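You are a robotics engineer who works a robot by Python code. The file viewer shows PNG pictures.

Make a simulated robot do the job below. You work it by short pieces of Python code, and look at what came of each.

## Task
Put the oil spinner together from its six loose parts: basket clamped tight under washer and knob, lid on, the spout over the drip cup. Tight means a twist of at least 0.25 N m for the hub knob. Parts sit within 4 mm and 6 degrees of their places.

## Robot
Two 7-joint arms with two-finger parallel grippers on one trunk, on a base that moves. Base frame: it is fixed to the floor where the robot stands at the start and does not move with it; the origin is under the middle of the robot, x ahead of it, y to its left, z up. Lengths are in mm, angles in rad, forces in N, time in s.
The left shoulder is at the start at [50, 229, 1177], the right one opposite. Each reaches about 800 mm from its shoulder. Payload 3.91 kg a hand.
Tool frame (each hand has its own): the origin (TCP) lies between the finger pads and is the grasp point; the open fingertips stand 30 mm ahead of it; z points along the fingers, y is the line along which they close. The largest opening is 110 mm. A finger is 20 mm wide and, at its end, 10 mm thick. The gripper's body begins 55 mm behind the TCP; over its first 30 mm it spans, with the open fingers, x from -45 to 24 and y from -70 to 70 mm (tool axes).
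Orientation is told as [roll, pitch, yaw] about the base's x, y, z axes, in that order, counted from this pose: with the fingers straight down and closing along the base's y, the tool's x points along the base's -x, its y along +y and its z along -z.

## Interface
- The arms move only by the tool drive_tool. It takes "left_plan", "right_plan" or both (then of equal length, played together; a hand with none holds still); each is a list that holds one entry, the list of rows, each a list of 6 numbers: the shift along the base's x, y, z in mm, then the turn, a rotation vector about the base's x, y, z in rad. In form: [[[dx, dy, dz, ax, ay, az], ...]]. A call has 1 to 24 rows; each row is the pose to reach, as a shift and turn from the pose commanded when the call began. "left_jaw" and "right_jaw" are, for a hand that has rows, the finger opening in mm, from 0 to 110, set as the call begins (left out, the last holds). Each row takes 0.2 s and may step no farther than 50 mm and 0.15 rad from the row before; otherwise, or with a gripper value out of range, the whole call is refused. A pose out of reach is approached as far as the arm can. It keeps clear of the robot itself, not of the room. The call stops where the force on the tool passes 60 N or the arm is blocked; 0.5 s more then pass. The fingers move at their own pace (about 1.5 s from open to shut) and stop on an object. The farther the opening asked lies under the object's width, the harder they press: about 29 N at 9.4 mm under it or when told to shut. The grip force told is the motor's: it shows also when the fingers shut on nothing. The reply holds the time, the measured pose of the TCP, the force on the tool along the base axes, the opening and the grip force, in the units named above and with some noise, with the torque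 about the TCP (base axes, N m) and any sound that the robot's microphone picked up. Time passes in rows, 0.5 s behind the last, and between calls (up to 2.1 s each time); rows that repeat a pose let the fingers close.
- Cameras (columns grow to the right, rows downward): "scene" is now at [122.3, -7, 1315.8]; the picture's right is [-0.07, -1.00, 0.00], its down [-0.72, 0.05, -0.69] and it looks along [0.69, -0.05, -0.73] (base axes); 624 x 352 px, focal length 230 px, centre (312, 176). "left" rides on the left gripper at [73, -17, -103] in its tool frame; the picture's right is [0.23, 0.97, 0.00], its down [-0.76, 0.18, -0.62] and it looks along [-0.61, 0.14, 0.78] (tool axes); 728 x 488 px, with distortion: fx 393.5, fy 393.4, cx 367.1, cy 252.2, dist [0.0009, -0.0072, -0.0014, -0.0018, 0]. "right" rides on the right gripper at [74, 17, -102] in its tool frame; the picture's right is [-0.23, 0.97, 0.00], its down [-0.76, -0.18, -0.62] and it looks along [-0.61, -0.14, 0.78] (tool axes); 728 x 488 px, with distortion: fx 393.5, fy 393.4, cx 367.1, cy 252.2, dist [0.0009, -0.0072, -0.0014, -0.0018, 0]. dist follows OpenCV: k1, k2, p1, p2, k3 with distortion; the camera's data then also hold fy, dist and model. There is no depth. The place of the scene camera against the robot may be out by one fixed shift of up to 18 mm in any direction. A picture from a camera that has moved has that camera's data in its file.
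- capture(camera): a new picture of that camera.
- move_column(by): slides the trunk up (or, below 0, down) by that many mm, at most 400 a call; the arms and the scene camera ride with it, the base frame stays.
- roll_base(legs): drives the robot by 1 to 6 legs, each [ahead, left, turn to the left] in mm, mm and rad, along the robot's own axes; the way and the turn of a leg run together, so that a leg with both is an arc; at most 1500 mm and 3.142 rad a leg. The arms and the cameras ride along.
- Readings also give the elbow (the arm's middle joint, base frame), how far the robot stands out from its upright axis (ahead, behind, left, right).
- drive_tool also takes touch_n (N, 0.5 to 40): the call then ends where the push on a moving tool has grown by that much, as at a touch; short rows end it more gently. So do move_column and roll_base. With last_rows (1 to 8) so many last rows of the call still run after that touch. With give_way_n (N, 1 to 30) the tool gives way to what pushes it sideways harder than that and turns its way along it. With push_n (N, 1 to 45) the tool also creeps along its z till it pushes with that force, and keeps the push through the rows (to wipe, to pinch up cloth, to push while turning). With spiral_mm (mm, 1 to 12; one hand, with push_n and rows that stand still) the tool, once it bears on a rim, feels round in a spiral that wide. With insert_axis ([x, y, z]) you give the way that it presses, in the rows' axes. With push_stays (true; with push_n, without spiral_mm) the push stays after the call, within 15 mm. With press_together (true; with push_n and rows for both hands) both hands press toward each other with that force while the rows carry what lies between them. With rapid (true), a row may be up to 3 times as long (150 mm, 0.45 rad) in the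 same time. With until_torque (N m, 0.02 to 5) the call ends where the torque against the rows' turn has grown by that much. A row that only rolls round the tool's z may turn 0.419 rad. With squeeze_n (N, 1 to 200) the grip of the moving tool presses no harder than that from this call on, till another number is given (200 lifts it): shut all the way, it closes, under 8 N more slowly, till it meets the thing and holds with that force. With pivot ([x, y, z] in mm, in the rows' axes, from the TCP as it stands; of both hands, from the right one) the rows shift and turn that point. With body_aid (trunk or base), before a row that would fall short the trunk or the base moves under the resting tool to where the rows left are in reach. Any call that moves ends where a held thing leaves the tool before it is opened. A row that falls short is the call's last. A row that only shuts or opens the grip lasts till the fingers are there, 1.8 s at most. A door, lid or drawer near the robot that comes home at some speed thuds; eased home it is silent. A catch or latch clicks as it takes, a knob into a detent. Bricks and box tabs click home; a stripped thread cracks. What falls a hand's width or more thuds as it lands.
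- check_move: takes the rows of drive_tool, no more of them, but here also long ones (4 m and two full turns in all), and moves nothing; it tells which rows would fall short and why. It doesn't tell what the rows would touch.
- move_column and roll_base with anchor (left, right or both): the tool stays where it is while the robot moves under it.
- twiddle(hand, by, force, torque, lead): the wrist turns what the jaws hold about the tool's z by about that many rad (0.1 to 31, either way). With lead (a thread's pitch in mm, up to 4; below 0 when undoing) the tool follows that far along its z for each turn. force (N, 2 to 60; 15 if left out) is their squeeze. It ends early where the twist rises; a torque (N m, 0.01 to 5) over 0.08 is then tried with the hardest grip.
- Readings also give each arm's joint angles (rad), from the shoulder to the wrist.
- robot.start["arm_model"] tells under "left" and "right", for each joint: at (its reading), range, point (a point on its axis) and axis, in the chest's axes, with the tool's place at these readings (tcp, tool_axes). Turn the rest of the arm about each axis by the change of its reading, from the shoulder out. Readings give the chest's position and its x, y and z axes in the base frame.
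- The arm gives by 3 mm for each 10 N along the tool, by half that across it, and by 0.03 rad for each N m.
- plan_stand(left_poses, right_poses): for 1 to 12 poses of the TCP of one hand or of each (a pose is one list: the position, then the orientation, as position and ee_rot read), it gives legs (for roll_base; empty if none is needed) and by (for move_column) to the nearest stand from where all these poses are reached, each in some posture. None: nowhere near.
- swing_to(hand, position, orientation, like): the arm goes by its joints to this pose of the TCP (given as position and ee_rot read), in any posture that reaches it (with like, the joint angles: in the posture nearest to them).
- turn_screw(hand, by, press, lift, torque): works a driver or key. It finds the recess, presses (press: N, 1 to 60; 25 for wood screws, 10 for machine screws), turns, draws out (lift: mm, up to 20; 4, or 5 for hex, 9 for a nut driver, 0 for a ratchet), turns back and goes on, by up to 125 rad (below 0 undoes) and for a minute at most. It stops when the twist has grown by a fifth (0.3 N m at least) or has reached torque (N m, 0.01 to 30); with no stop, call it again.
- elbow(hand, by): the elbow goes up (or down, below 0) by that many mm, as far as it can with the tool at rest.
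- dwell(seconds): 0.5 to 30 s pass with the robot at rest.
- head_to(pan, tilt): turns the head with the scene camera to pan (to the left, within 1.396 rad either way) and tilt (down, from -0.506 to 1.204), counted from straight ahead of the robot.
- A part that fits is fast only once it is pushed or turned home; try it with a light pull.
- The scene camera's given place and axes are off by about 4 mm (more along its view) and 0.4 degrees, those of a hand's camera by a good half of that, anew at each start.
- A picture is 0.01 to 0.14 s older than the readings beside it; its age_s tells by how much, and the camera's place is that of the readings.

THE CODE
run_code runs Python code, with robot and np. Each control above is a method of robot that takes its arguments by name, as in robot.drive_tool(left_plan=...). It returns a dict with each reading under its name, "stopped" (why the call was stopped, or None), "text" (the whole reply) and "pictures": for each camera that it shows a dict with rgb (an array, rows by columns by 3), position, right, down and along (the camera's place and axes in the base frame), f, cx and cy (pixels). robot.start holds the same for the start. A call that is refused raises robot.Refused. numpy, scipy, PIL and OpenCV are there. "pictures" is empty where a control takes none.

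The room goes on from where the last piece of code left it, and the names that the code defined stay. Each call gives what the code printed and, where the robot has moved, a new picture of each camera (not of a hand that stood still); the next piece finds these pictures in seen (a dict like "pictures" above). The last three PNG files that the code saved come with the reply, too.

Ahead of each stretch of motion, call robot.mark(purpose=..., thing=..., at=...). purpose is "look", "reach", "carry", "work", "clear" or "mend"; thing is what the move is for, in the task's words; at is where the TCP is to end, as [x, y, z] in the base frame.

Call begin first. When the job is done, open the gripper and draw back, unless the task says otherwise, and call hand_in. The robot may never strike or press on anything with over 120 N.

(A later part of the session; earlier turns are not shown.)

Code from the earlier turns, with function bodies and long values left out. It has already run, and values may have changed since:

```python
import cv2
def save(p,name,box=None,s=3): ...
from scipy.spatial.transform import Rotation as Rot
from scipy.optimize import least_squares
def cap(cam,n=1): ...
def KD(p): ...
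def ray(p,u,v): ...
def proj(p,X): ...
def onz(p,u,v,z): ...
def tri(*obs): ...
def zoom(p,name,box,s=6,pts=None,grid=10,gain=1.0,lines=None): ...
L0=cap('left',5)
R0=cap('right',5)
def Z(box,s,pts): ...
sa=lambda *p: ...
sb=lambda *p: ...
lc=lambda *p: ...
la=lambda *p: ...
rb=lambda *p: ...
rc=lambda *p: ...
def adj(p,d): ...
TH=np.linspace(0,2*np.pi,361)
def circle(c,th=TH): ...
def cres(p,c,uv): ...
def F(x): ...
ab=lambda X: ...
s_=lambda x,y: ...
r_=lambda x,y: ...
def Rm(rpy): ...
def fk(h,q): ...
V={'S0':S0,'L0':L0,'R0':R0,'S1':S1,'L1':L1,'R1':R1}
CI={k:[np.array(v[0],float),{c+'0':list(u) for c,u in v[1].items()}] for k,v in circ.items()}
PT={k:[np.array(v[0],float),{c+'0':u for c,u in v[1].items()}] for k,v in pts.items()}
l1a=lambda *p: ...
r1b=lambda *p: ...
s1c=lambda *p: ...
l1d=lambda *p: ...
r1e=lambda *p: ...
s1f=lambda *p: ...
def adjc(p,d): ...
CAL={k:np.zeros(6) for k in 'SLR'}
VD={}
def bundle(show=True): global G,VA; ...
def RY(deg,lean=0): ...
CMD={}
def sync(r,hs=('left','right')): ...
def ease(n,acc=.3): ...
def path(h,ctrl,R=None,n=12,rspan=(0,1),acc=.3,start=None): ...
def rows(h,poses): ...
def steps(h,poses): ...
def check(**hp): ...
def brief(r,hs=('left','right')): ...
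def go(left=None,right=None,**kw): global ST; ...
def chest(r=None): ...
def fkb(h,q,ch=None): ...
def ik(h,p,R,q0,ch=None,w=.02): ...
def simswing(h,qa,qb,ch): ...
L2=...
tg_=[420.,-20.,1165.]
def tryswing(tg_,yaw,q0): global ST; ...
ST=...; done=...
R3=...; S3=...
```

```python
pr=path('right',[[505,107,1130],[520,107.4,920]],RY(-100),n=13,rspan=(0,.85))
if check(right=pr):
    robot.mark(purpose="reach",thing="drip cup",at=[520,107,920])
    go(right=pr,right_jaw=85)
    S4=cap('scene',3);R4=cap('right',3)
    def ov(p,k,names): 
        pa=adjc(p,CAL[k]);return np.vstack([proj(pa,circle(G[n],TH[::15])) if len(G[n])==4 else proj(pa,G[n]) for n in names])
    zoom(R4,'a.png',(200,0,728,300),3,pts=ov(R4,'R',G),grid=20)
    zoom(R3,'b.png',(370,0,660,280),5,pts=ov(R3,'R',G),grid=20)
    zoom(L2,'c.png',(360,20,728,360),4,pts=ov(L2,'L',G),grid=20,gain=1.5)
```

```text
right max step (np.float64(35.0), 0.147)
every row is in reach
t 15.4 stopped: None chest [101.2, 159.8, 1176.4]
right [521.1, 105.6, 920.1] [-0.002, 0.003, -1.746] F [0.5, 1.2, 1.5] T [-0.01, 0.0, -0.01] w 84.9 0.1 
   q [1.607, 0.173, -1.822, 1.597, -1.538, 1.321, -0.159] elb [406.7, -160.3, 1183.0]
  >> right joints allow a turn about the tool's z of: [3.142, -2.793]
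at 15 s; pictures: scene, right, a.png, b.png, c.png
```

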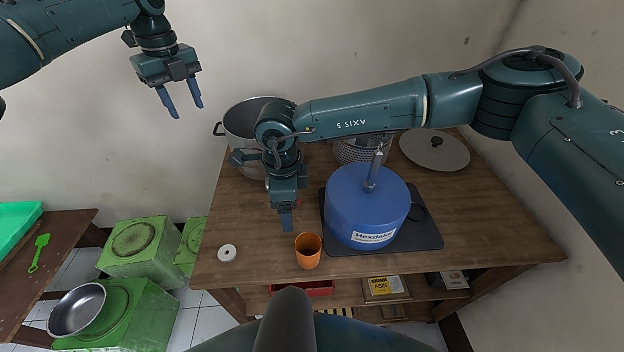

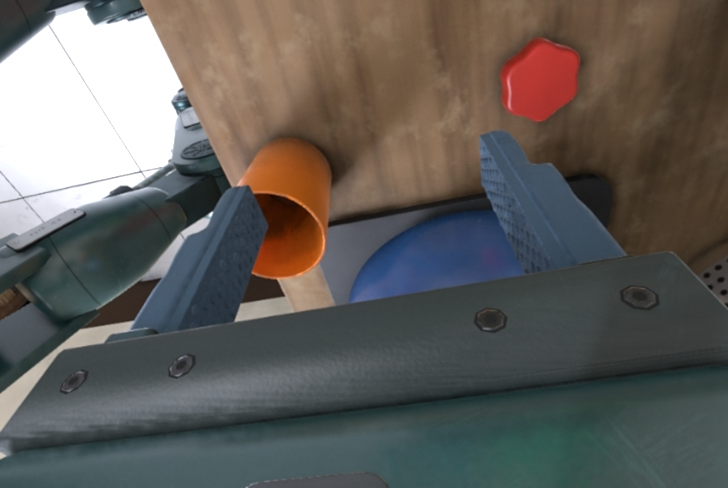

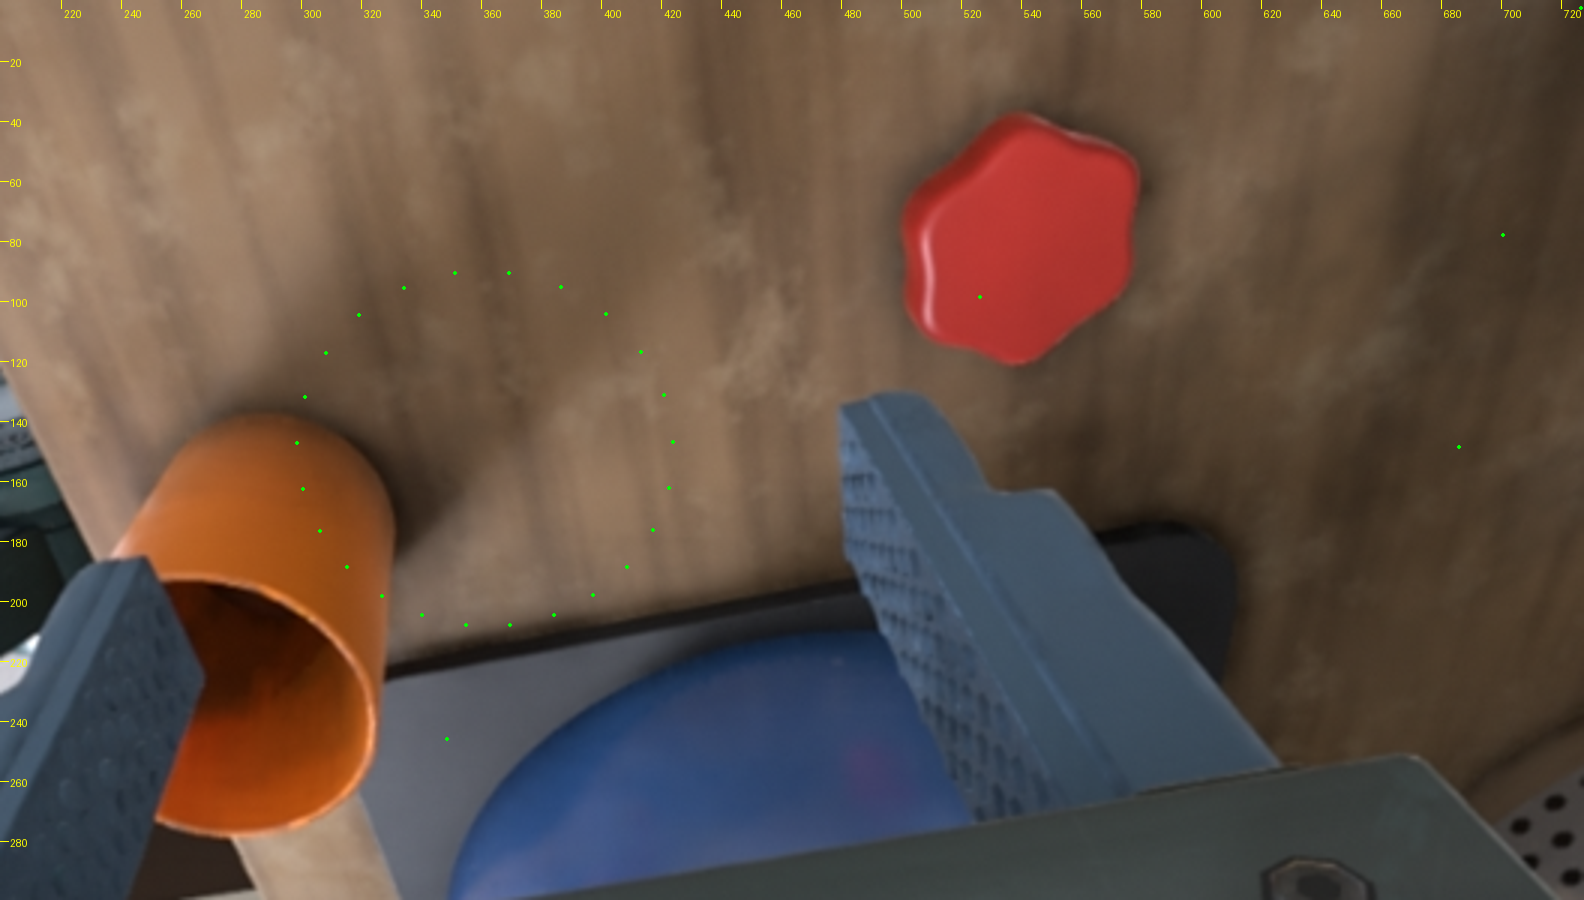

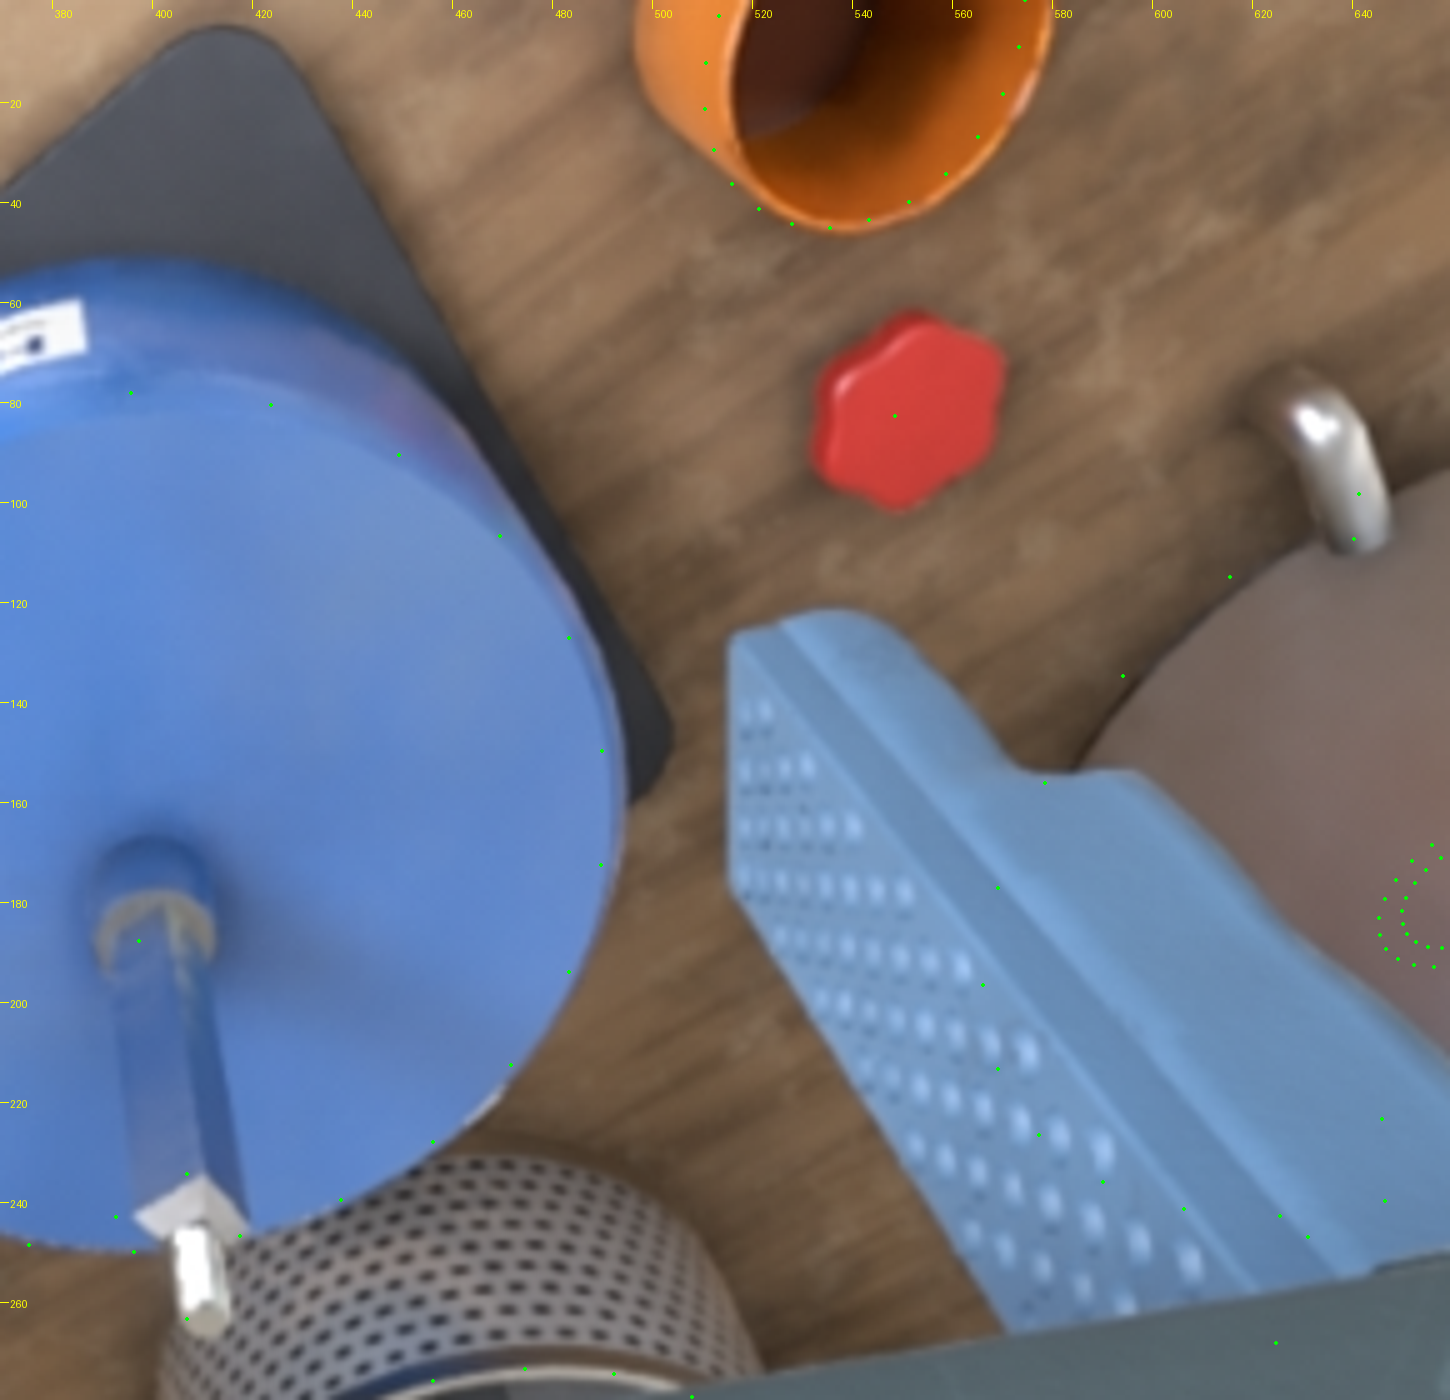

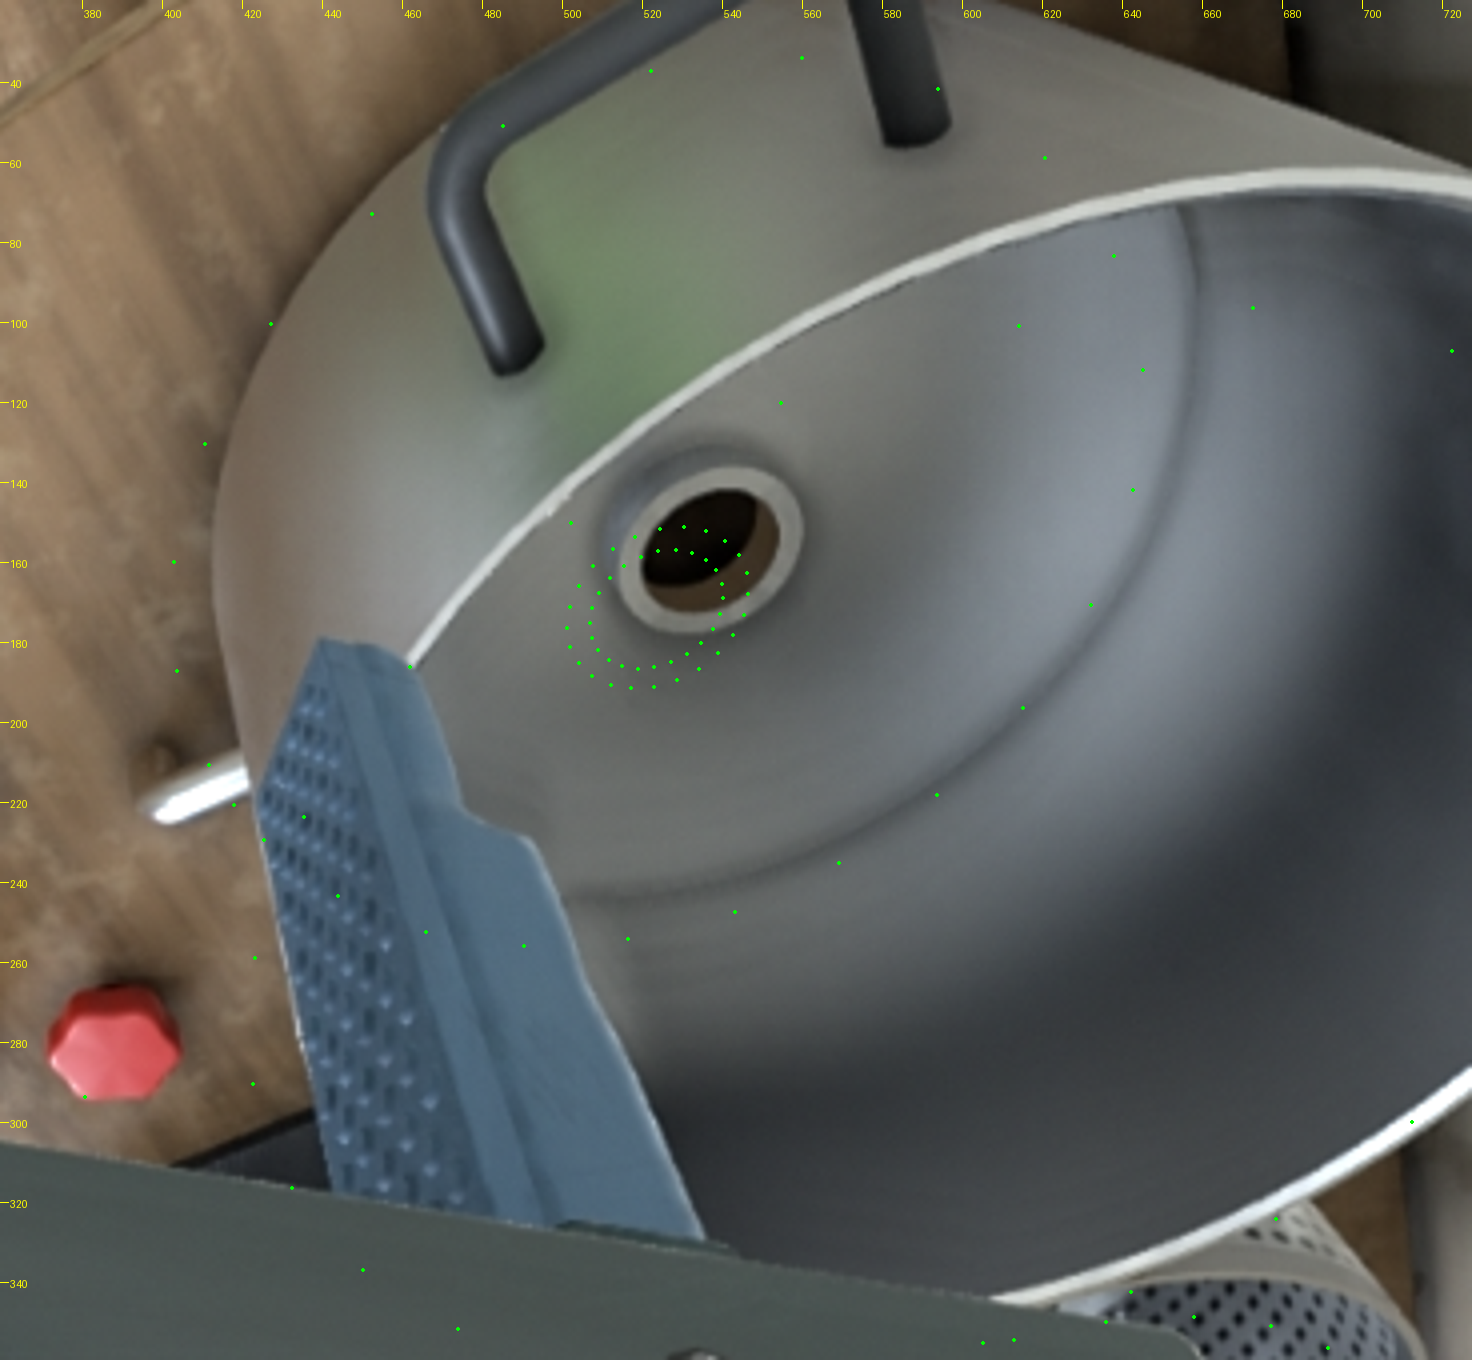

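```python
print(ST['text'])
L4=cap('left',3)
zoom(S3,'a.png',(200,140,400,300),7,grid=20,gain=1.4)
zoom(S4,'b.png',(200,140,400,300),7,grid=20,gain=1.4,pts=proj(adjc(S4,CAL['S']),[[521,105.6,920],[521-42,105.6+7,890],[521+42,105.6-7,890]]))
zoom(L4,'c.png',(0,0,728,488),2,grid=40,gain=1.4)
for p in (R3,R4,L2,L4): print(p['position'],p['right'],p['down'],p['along'])
print('knob',tri((R4,542.5,81),(L2,387.8,283),(R3,552,83)))
print('cup',tri((R4,271,234),(S4,308,243)))
```

```text
clock: 15.4
left_position: [765.7, 287.2, 1050.4]
left_ee_rot: [0.0, 0.002, -2.537]
left_force: [0.1, -0.2, -0.5]
left_wrist_torque: [0.01, 0.0, 0.02]
left_grip_width: 50.6
left_gripper_force: 0.1
left_joint angles: [1.724, 0.384, -1.7, 0.728, 1.719, -1.63, -2.021]
left_elbow: [497.0, 421.5, 1217.7]
right_position: [521.1, 105.6, 920.1]
right_ee_rot: [-0.002, 0.003, -1.746]
right_force: [0.5, 1.2, 1.5]
right_wrist_torque: [-0.01, 0.0, -0.01]
right_grip_width: 84.9
right_gripper_force: 0.1
right_joint angles: [1.607, 0.173, -1.822, 1.597, -1.538, 1.321, -0.159]
right_elbow: [406.7, -160.3, 1183.0]
right joints allow a turn about the tool's z of: [3.142, -2.793]
trunk travel left (down, up): [-397.0, 106.0]
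robot x, y, heading: [103.1, 162.2, -0.186]
stands out: [692.0, 295.0, 388.0, 322.0]
chest position: [101.2, 159.8, 1176.4]
chest axes: [[0.9838, -0.179, 0.0], [0.179, 0.9838, 0.0], [0.0, 0.0, 1.0]]
head pan, tilt: [-0.075, 0.812]
[ 369.3   37.1 1268.2] [0.74 0.67 0.  ] [ 0.52 -0.58  0.62] [ 0.42 -0.46 -0.78]
[ 550.5  175.5 1024.4] [ 0.92 -0.39 -0.  ] [-0.31 -0.72  0.62] [-0.25 -0.57 -0.78]
[ 815.9  343.7 1153. ] [ 0.74 -0.67 -0.  ] [-0.53 -0.58  0.62] [-0.42 -0.46 -0.78]
[ 815.7  343.5 1153.2] [ 0.74 -0.67 -0.  ] [-0.53 -0.58  0.62] [-0.42 -0.46 -0.78]
knob (array([612.74,  83.  , 800.28]), [1.0, 0.7, 0.8])
cup (array([453.04,  80.09, 851.27]), [1.2, 1.2])
at 15 s; pictures: a.png, b.png, c.png
```

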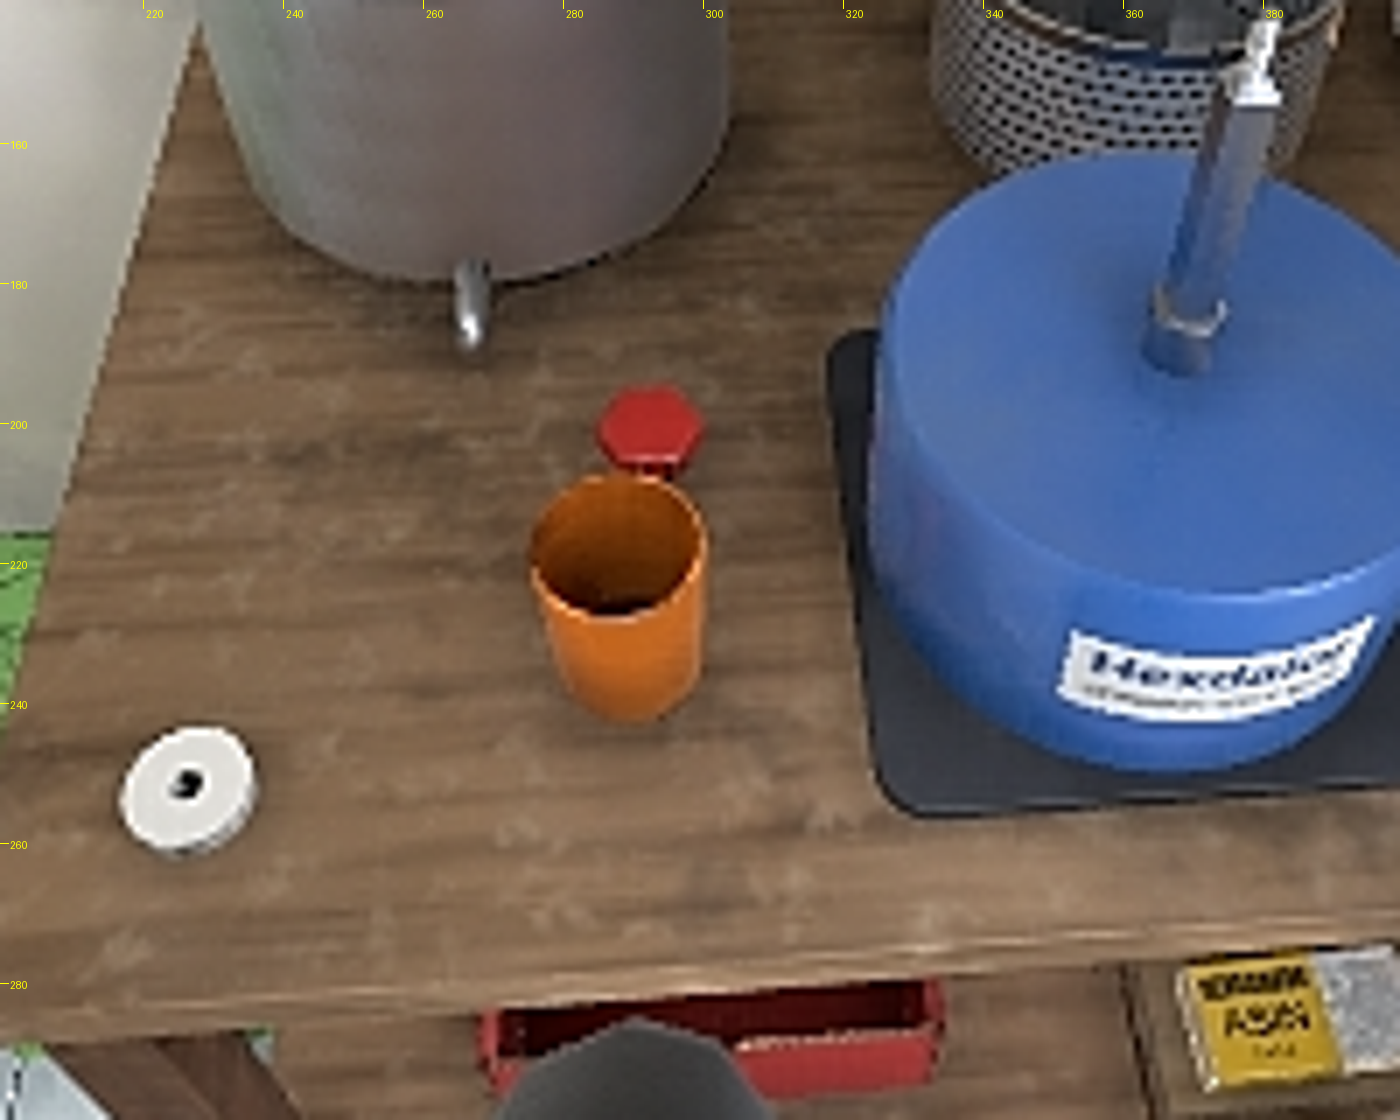

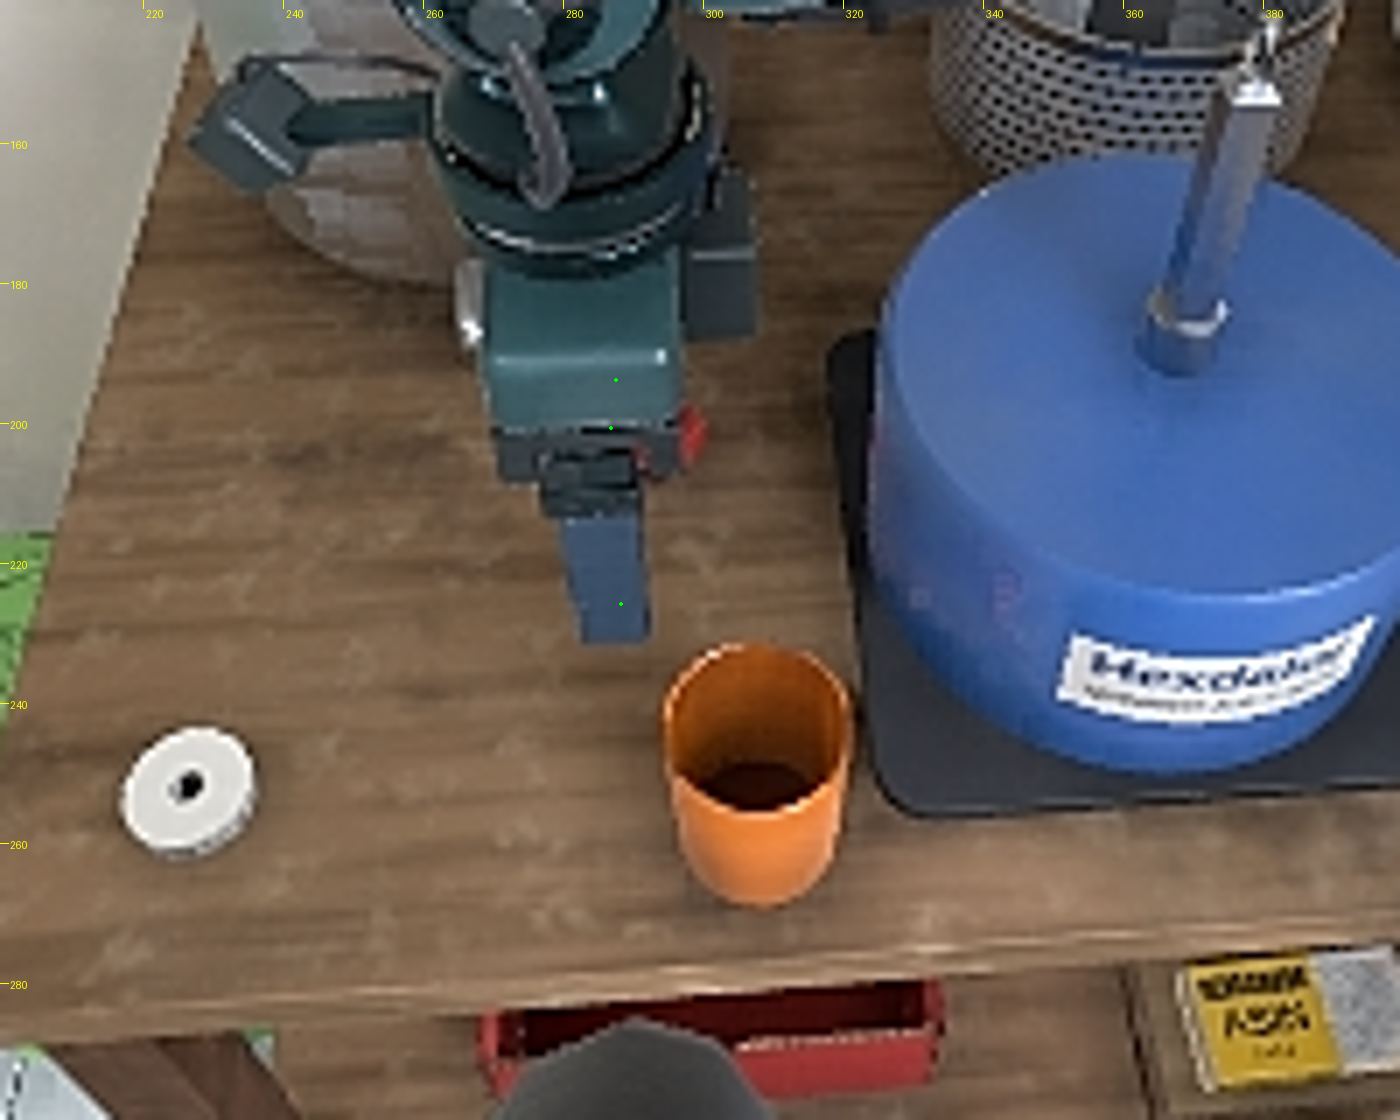

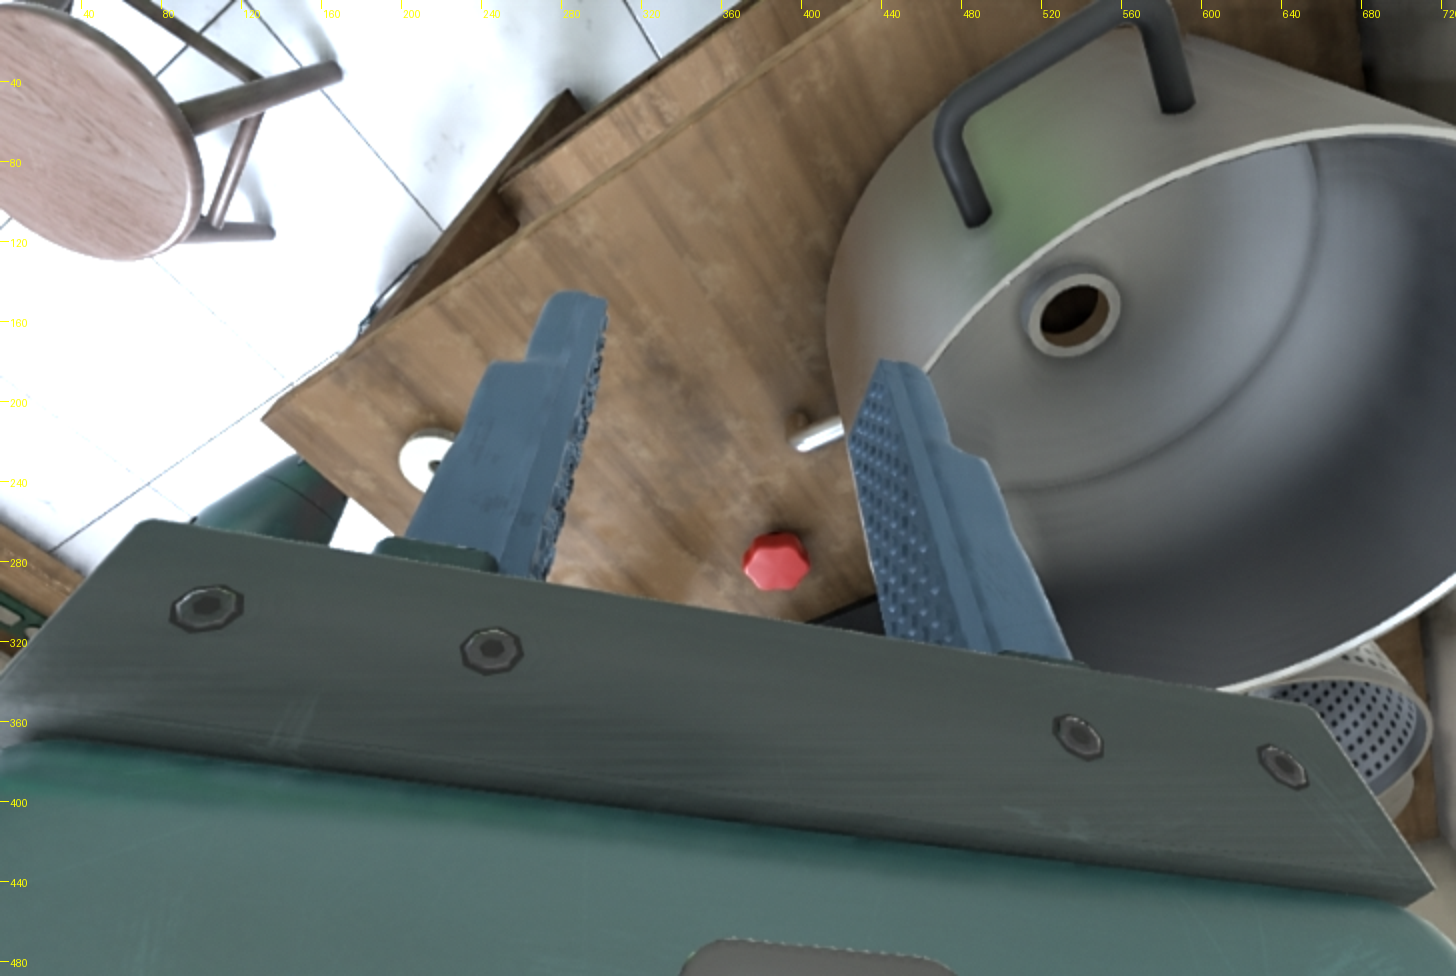

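```python
V.update(L2=L2,R3=R3,R4=R4,S3=S3,S4=S4)
STAND={'S0':0,'L0':0,'R0':0,'S1':1,'L1':1,'R1':1,'L2':2,'R3':2,'R4':2,'S3':2,'S4':2};CUR=2
r4a=lambda *p:Z((200,0),3,p); r3b=lambda *p:Z((370,0),5,p); l2c=lambda *p:Z((360,20),4,p); s3a=lambda *p:Z((200,140),7,p); l2d=lambda *p:Z((40,150),6,p)
CI['cuprim'][1].update(R3=r3b((738,20),(725,100),(745,175),(790,217),(850,228),(940,197),(1010,118),(1043,25)),S3=s3a((532,555),(560,498),(620,474),(680,494),(704,545),(675,598),(612,618),(555,600)))
CI['cup2']=[np.array([453,80,851,28.]),{'R4':r4a((175,577),(250,584),(320,620),(362,675),(372,725),(350,790),(295,824),(230,833),(170,823)),'S4':s3a((666,725),(692,668),(755,645),(822,668),(850,725),(825,785),(758,812),(692,785))}]
CI['drumrim'][1].update(L2=l2c((420,650),(500,557),(640,428),(800,322),(1000,238),(1200,186),(1340,178),(1460,186),(1460,1088),(1350,1159),(1200,1234),(1040,1293)))
CI['drumbot'][1].update(L2=l2c((213,560),(235,420),(290,300),(360,210),(420,152)),R3=r3b((1085,752),(1160,668),(1280,565),(1420,480)))
CI['hole'][1].update(L2=l2c((640,570),(665,518),(728,488),(768,503),(780,535),(755,585),(692,613),(652,600)))
CI['holeO'][1].update(L2=l2c((618,575),(650,508),(735,465),(790,488),(804,528),(770,598),(686,634),(635,616)))
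CI['basetop'][1].update(R3=r3b((20,1235),(110,1250),(300,1228),(400,1177),(530,1060),(600,930),(625,820)),S3=s3a((885,300),(930,225),(1020,170),(1130,154),(1290,188),(1380,245)))
CI['washer'][1].update(S3=s3a((120,800),(145,748),(205,726),(254,775),(225,830),(168,850)),L2=l2d((957,490),(985,425),(1050,406),(1110,425),(975,540),(1020,575)))
CI['basrim'][1].update(R3=r3b((470,1381),(560,1372),(660,1385)),L2=l2c((1150,1282),(1250,1270),(1350,1282)))
PT['washerhole'][1].update(S3=s3a((187,785))[0])
PT['shafttop'][1].update(R3=r3b((207,1316))[0],S3=s3a((1265,33))[0])
PT['collar'][1].update(R3=r3b((156,940))[0],S3=s3a((1189,300))[0])
PT['sqNL'][1].update(R3=r3b((204,1173))[0],S3=s3a((1236,106))[0])
PT['sqNR'][1].update(R3=r3b((133,1217))[0],S3=s3a((1282,102))[0])
PT['knob'][1].update(R3=r3b((915,418))[0],R4=r4a((1027,247))[0],L2=l2c((114,1057))[0],S3=s3a((651,425))[0])
PT['lab1'][1].update(S3=s3a((1376,616))[0]);PT['lab2'][1].update(S3=s3a((1347,685))[0])
PT['spoutroot'][1].update(R3=r3b((1367,550))[0],S3=s3a((472,260))[0])
OD={}
LINK=[('hole','drumrim'),('holeO','drumrim'),('drumbot','drumrim'),('hub','basrim'),('collar','shafttop'),('basetop','shafttop')]
def odo(p,o):
    R=Rot.from_rotvec([0,0,o[2]*1e-3]).as_matrix()
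    return adj(p,np.r_[R@p['position']-p['position']+[o[0],o[1],0],0,0,o[2]*1e-3])
def cres(p,c,uv,cache={}):
    uv=np.array(uv);K,D=KD(p)
    xy=cv2.undistortPoints(uv[None].astype(float),K,D)[:,0] if len(uv)>0 else None
    xy=xy.reshape(-1,2)
    d=xy[:,:1]*p['right']+xy[:,1:]*p['down']+p['along']
    X=p['position']+d*((c[2]-p['position'][2])/d[:,2:])
    th=np.arctan2(X[:,1]-c[1],X[:,0]-c[0])
    q=proj(p,circle(c,np.r_[th,th+.01]));a,b=q[:len(th)],q[len(th):]
    t=b-a;t/=np.linalg.norm(t,axis=1)[:,None];e=uv-a
    return e[:,0]*t[:,1]-e[:,1]*t[:,0]
def bundle(show=True):
    global VA,G
    vs=list(V);sts=sorted(set(STAND.values())-{CUR})
    x0=np.concatenate([CAL[k] for k in 'SLR']+[VD.get(v,np.zeros(6)) for v in vs]+[OD.get(s,np.zeros(3)) for s in sts]+[v[0] for v in CI.values()]+[v[0] for v in PT.values()])
    j0=18+6*len(vs)
    def un(x):
        od={s:x[j0+3*i:][:3] for i,s in enumerate(sts)};od[CUR]=np.zeros(3)
        C={v:odo(adjc(V[v],x[6*'SLR'.index(v[0]):][:6]+x[18+6*i:][:6]),od[STAND[v]]) for i,v in enumerate(vs)}
        j=j0+3*len(sts);g={}
        for k in CI: g[k]=x[j:j+4];j+=4
        for k in PT: g[k]=x[j:j+3];j+=3
        return C,g,od
    def F(x):
        C,g,od=un(x)
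        r=[x[0:3]/10,x[3:6]/6,x[6:9]/1.7,x[9:12]/3.5,x[12:15]/1.7,x[15:18]/3.5,x[18:j0]/np.tile([.5,.5,.5,1,1,1],len(vs))]+[od[s]/[4,4,5] for s in sts]
        for k,v in CI.items():
            for c,uv in v[1].items(): r.append(cres(C[c],g[k],uv)/.7)
        for k,v in PT.items():
            for c,uv in v[1].items(): r.append((proj(C[c],g[k])[0]-uv)/.5)
        for a,b in LINK: r.append((g[a][:2]-g[b][:2])/.3)
        r.append([(g['hole'][2]-g['holeO'][2])/.1]);r.append((g['washer'][:3]-g['washerhole'])/.2)
        return np.concatenate(r)
    s=least_squares(F,x0,max_nfev=12);x=s.x
    for i,k in enumerate('SLR'): CAL[k]=x[6*i:6*i+6]
    for i,v in enumerate(vs): VD[v]=x[18+6*i:][:6]
    VA,G,od=un(x);OD.update(od)
    for k in CI: CI[k][0]=G[k]
    for k in PT: PT[k][0]=G[k]
    print(s.cost,len(s.fun),CAL,OD)
    if show:
        for k in G: print(k,G[k])
bundle()
```

```text
102.52768517169591 605 {'S': array([-2.16,  1.22,  6.89, -0.69,  8.74, -0.24]), 'L': array([ 0.36,  1.72,  0.02, -0.37,  0.62,  0.12]), 'R': array([ 0.99,  2.12,  2.81,  4.55, -0.21, -2.71])} {0: array([-0.51,  0.93, -2.64]), 1: array([-0.44,  2.27, -3.01]), 2: array([0., 0., 0.])}
cuprim [526.35 107.06 853.48  28.1 ]
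drumrim [825.24 115.21 946.13 113.41]
drumbot [824.98 114.94 794.69 115.66]
basrim [ 768.34 -185.88  885.1    90.91]
washer [511.82 261.74 788.62  21.71]
ring [ 502.78 -234.05  789.62   30.4 ]
lid [ 725.38 -451.13  788.94  118.05]
basetop [529.25 -87.74 889.28  99.31]
hole [825.   115.21 809.2   15.82]
holeO [825.1  115.11 809.21  21.21]
cup2 [452.86  77.44 853.12  28.32]
washerhole [511.81 261.73 788.62]
shafttop [ 529.11  -87.81 1032.66]
hub [ 768.36 -185.87  877.37]
lab1 [ 434.48 -120.14  861.06]
lab2 [ 434.05 -120.14  820.09]
knob [611.79  81.62 801.96]
collar [529.1  -87.92 913.91]
sqNL [ 524.    -80.1  1007.18]
sqNR [ 521.52  -94.08 1007.27]
spoutroot [713.47 137.14 807.05]
at 15 s; pictures: none, as the robot has not moved
```

```python
c=G['cup2'][:2]
pr=path('right',[[*c,920],[*c,885],[*c,851]],n=7)
if check(right=pr):
    robot.mark(purpose="reach",thing="drip cup",at=[453,77,851])
    go(right=pr)
    R5=cap('right',2);S5=cap('scene',2)
    zoom(R5,'a.png',(200,60,600,340),3.5,pts=ov(R5,'R',['cup2','knob']),grid=20)
```

```text
right max step (np.float64(26.7), 0.0)
every row is in reach
t 17.1 stopped: None chest [101.3, 159.7, 1176.4]
right [453.3, 76.7, 852.0] [-0.004, 0.002, -1.748] F [-0.6, 0.8, -0.2] T [0.0, 0.0, 0.02] w 84.9 0.0 
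   q [1.508, 0.291, -1.944, 1.85, -1.742, 1.21, 0.024] elb [393.8, -199.7, 1148.0]
  >> right joints allow a turn about the tool's z of: [3.316, -2.967]
at 17 s; pictures: scene, right, a.png
```

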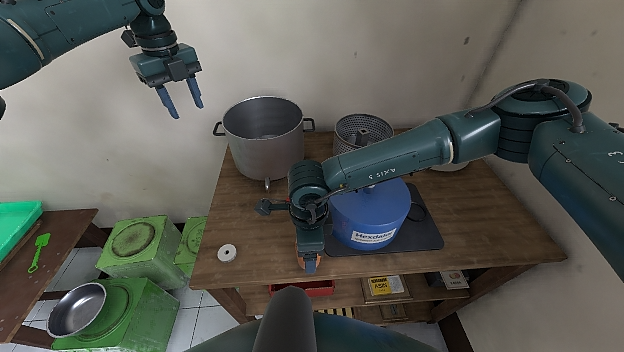

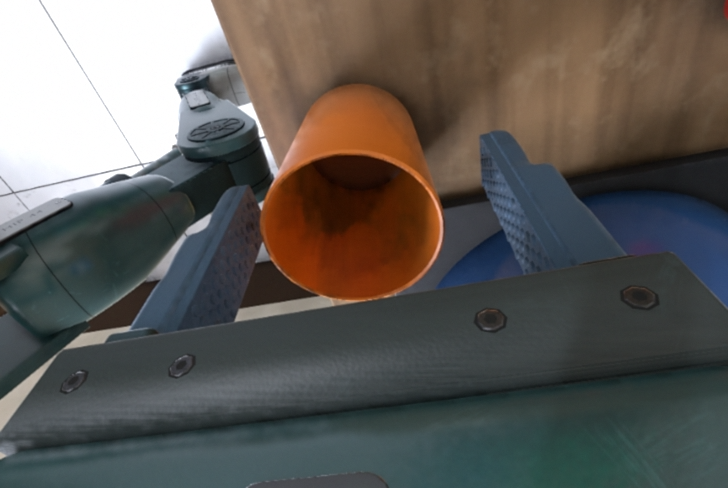

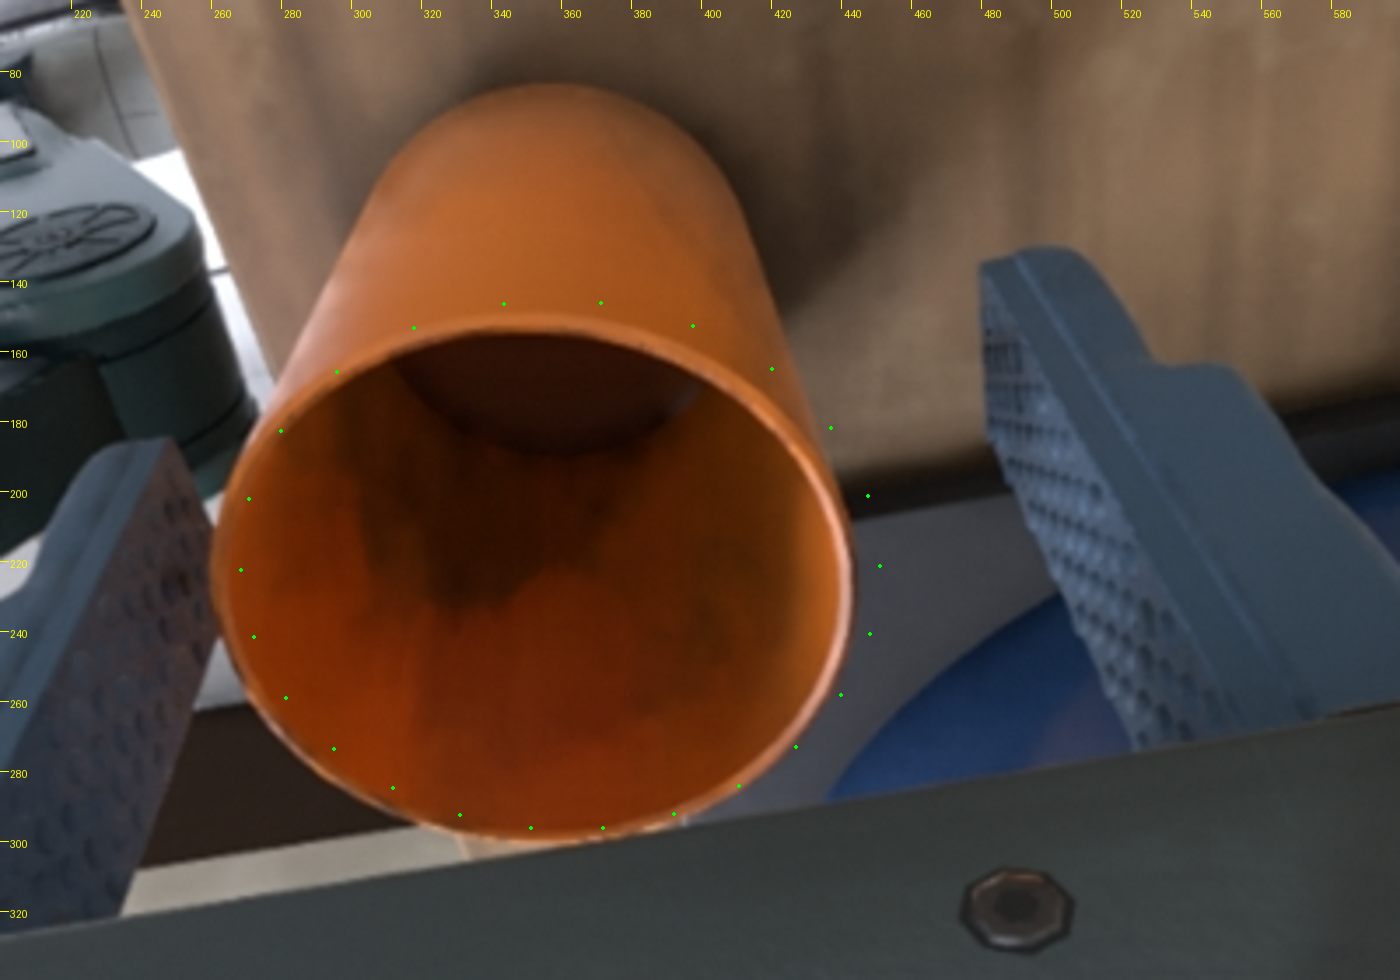

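```python
r5a=lambda *p:Z((200,60),3.5,p)
V['R5']=R5;STAND['R5']=2
CI['cup2'][1]['R5']=r5a((218,570),(245,470),(330,377),(430,333),(530,322),(650,348),(750,410),(820,495),(846,590),(815,705),(730,790),(620,833),(520,837),(400,815),(290,748),(240,675))
def mount(p,r,h):
    R=Rm(r[h+'_ee_rot']);q=dict(p);q['position']=R.T@(p['position']-np.array(r[h+'_position']))
    for k in('right','down','along'): q[k]=R.T@p[k]
    return q
for h,p,r_0 in (('right',R0,robot.start),('right',R5,ST),('left',L0,robot.start),('left',L4,ST)):
    m=mount(p,r_0,h);print(h,m['position'],m['right'].round(4).tolist(),m['down'].round(4).tolist(),m['along'].round(4).tolist())
m=mount(R5,ST,'right')
for w in (110,85): print(w,proj(m,[[10,w/2,30],[-10,w/2,30],[10,-w/2,30],[-10,-w/2,30]]).round(1).tolist())
print('seen110',rb((838,165),(838,395)),rc((556,526),(638,680)))
print('seen85',r5a((979,262),(986,428),(168,438),(222,535)))
m=mount(L4,ST,'left')
for w in (109.8,50.6): print(w,proj(m,[[10,w/2,30],[-10,w/2,30],[10,-w/2,30],[-10,-w/2,30]]).round(1).tolist())
print('seen110',lc((1328,781),(1247,935)),la((1098,655),(1098,895)))
print('seen50',l2c((320,637),(255,805)))
bundle()
```

```text
right [  73.4   16.2 -105.1] [-0.2274, 0.9738, -0.0012] [-0.7616, -0.1787, -0.6229] [-0.6068, -0.1408, 0.7823]
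right [  73.01   17.54 -102.83] [-0.2261, 0.9741, -0.0008] [-0.7627, -0.1776, -0.622] [-0.6061, -0.1401, 0.7831]
left [  72.68  -15.87 -101.7 ] [0.2294, 0.9734, -0.0005] [-0.7615, 0.1792, -0.623] [-0.6062, 0.1432, 0.7823]
left [  73.26  -17.96 -102.75] [0.2256, 0.9742, 0.001] [-0.7605, 0.1767, -0.6248] [-0.6089, 0.1402, 0.7807]
110 [[512.3, 133.8], [512.4, 183.7], [220.8, 196.0], [242.5, 236.7]]
85 [[476.1, 141.5], [479.1, 190.2], [251.0, 189.6], [270.7, 231.2]]
seen110 [(515.7222222222222, 126.16666666666666), (515.7222222222222, 177.27777777777777)] [(218.5, 191.0), (239.0, 229.5)]
seen85 [(479.2142857142857, 134.35714285714286), (481.2142857142857, 181.78571428571428), (247.5, 184.64285714285714), (262.92857142857144, 212.35714285714286)]
109.8 [[513.6, 195.5], [492.0, 236.0], [222.6, 133.0], [222.6, 183.0]]
50.6 [[441.4, 180.0], [424.7, 222.8], [307.6, 151.3], [300.7, 198.4]]
seen110 [(511.5, 194.75), (491.25, 233.25)] [(219.1, 130.5), (219.1, 178.5)]
seen50 [(439.5, 178.75), (423.25, 220.75)]
117.96315358054801 627 {'S': array([-2.3 ,  2.28,  5.69, -1.38,  9.9 , -0.23]), 'L': array([ 0.31,  1.1 , -0.1 ,  0.02,  0.25,  0.37]), 'R': array([ 1.04,  1.38,  1.85,  4.81, -2.66, -2.72])} {0: array([-0.79,  1.4 , -2.92]), 1: array([-0.44,  2.38, -3.08]), 2: array([0., 0., 0.])}
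cuprim [525.68 107.21 851.98  28.15]
drumrim [825.52 115.09 944.82 113.75]
drumbot [825.27 114.83 792.71 116.03]
basrim [ 768.33 -186.94  883.54   91.22]
washer [511.17 262.32 786.86  21.78]
ring [ 501.53 -234.86  788.37   30.48]
lid [ 725.16 -453.33  787.04  118.57]
basetop [528.35 -88.06 888.14  99.55]
hole [825.28 115.09 807.36  15.88]
holeO [825.39 114.99 807.36  21.28]
cup2 [450.43  77.1  851.34  28.66]
washerhole [511.15 262.32 786.86]
shafttop [ 528.24  -88.05 1032.02]
hub [ 768.34 -186.93  875.76]
lab1 [ 433.16 -120.44  860.17]
lab2 [ 432.72 -120.49  819.02]
knob [611.38  81.57 800.11]
collar [528.2  -88.2  912.91]
sqNL [ 523.08  -80.26 1006.54]
sqNR [ 520.59  -94.27 1006.63]
spoutroot [713.56 137.18 804.91]
at 17 s; pictures: none, as the robot has not moved
```

```python
robot.mark(purpose="reach",thing="drip cup",at=[450.5,77,851])
p=np.array([450.6,77.4,851.])
go(right=[(p,CMD['right'][1])]*4,right_jaw=0,squeeze_n=15)
if 50<ST['right_grip_width']<62:
    rg=G['ring'][:2]
    pr=path('right',[[449,77,930],[440,65,995],[400,-70,995],[485,-235,995],[*(rg+[0,-3]),960],[*rg,880]],n=18,acc=.25)
    print(np.array([q[0] for q in pr]).round())
    if check(right=pr):
        robot.mark(purpose="carry",thing="drip cup",at=[float(rg[0]),float(rg[1]),856])
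        go(right=pr)
        R6=cap('right',4);S6=cap('scene',4)
        zoom(R6,'a.png',(200,20,600,320),3.5,pts=ov(R6,'R',['ring','basetop']),grid=20,gain=1.5)
        zoom(S6,'b.png',(360,150,480,260),10,pts=ov(S6,'S',['ring','basetop']),grid=20,gain=1.8)
```

```text
t 18.4 stopped: None chest [101.2, 159.7, 1176.4]
right [450.4, 75.6, 851.3] [-0.004, 0.003, -1.748] F [0.1, 0.4, 0.2] T [-0.01, -0.01, -0.01] w 57.3 3.3 
   q [1.508, 0.291, -1.946, 1.857, -1.745, 1.211, 0.035] elb [393.8, -199.7, 1148.0]
  >> left_mean force: [0.08, 0.04, -0.06]
  >> right_mean force: [0.25, 0.21, 0.06]
  >> right joints allow a turn about the tool's z of: [2.967, -2.967]
[[ 451.   77.  856.]
 [ 450.   77.  870.]
 [ 449.   77.  893.]
 [ 448.   75.  925.]
 [ 444.   71.  965.]
 [ 434.   42.  990.]
 [ 422.    3.  995.]
 [ 414.  -38.  995.]
 [ 417.  -79.  995.]
 [ 428. -119.  995.]
 [ 445. -157.  995.]
 [ 464. -193.  994.]
 [ 485. -228.  986.]
 [ 499. -237.  953.]
 [ 501. -236.  921.]
 [ 501. -236.  898.]
 [ 502. -235.  885.]
 [ 502. -235.  880.]]
right max step (np.float64(41.4), 0.0)
every row is in reach
t 22.3 stopped: None chest [101.2, 159.7, 1176.3]
right [503.0, -235.1, 880.5] [-0.004, 0.002, -1.748] F [-0.1, 0.3, -0.7] T [-0.03, -0.02, 0.02] w 56.5 12.9 
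   q [1.562, 1.004, -1.895, 1.67, -1.606, 1.243, -0.901] elb [245.1, -353.7, 1168.4]
  >> right joints allow a turn about the tool's z of: [3.84, -2.094]
at 22 s; pictures: scene, right, a.png, b.png
```

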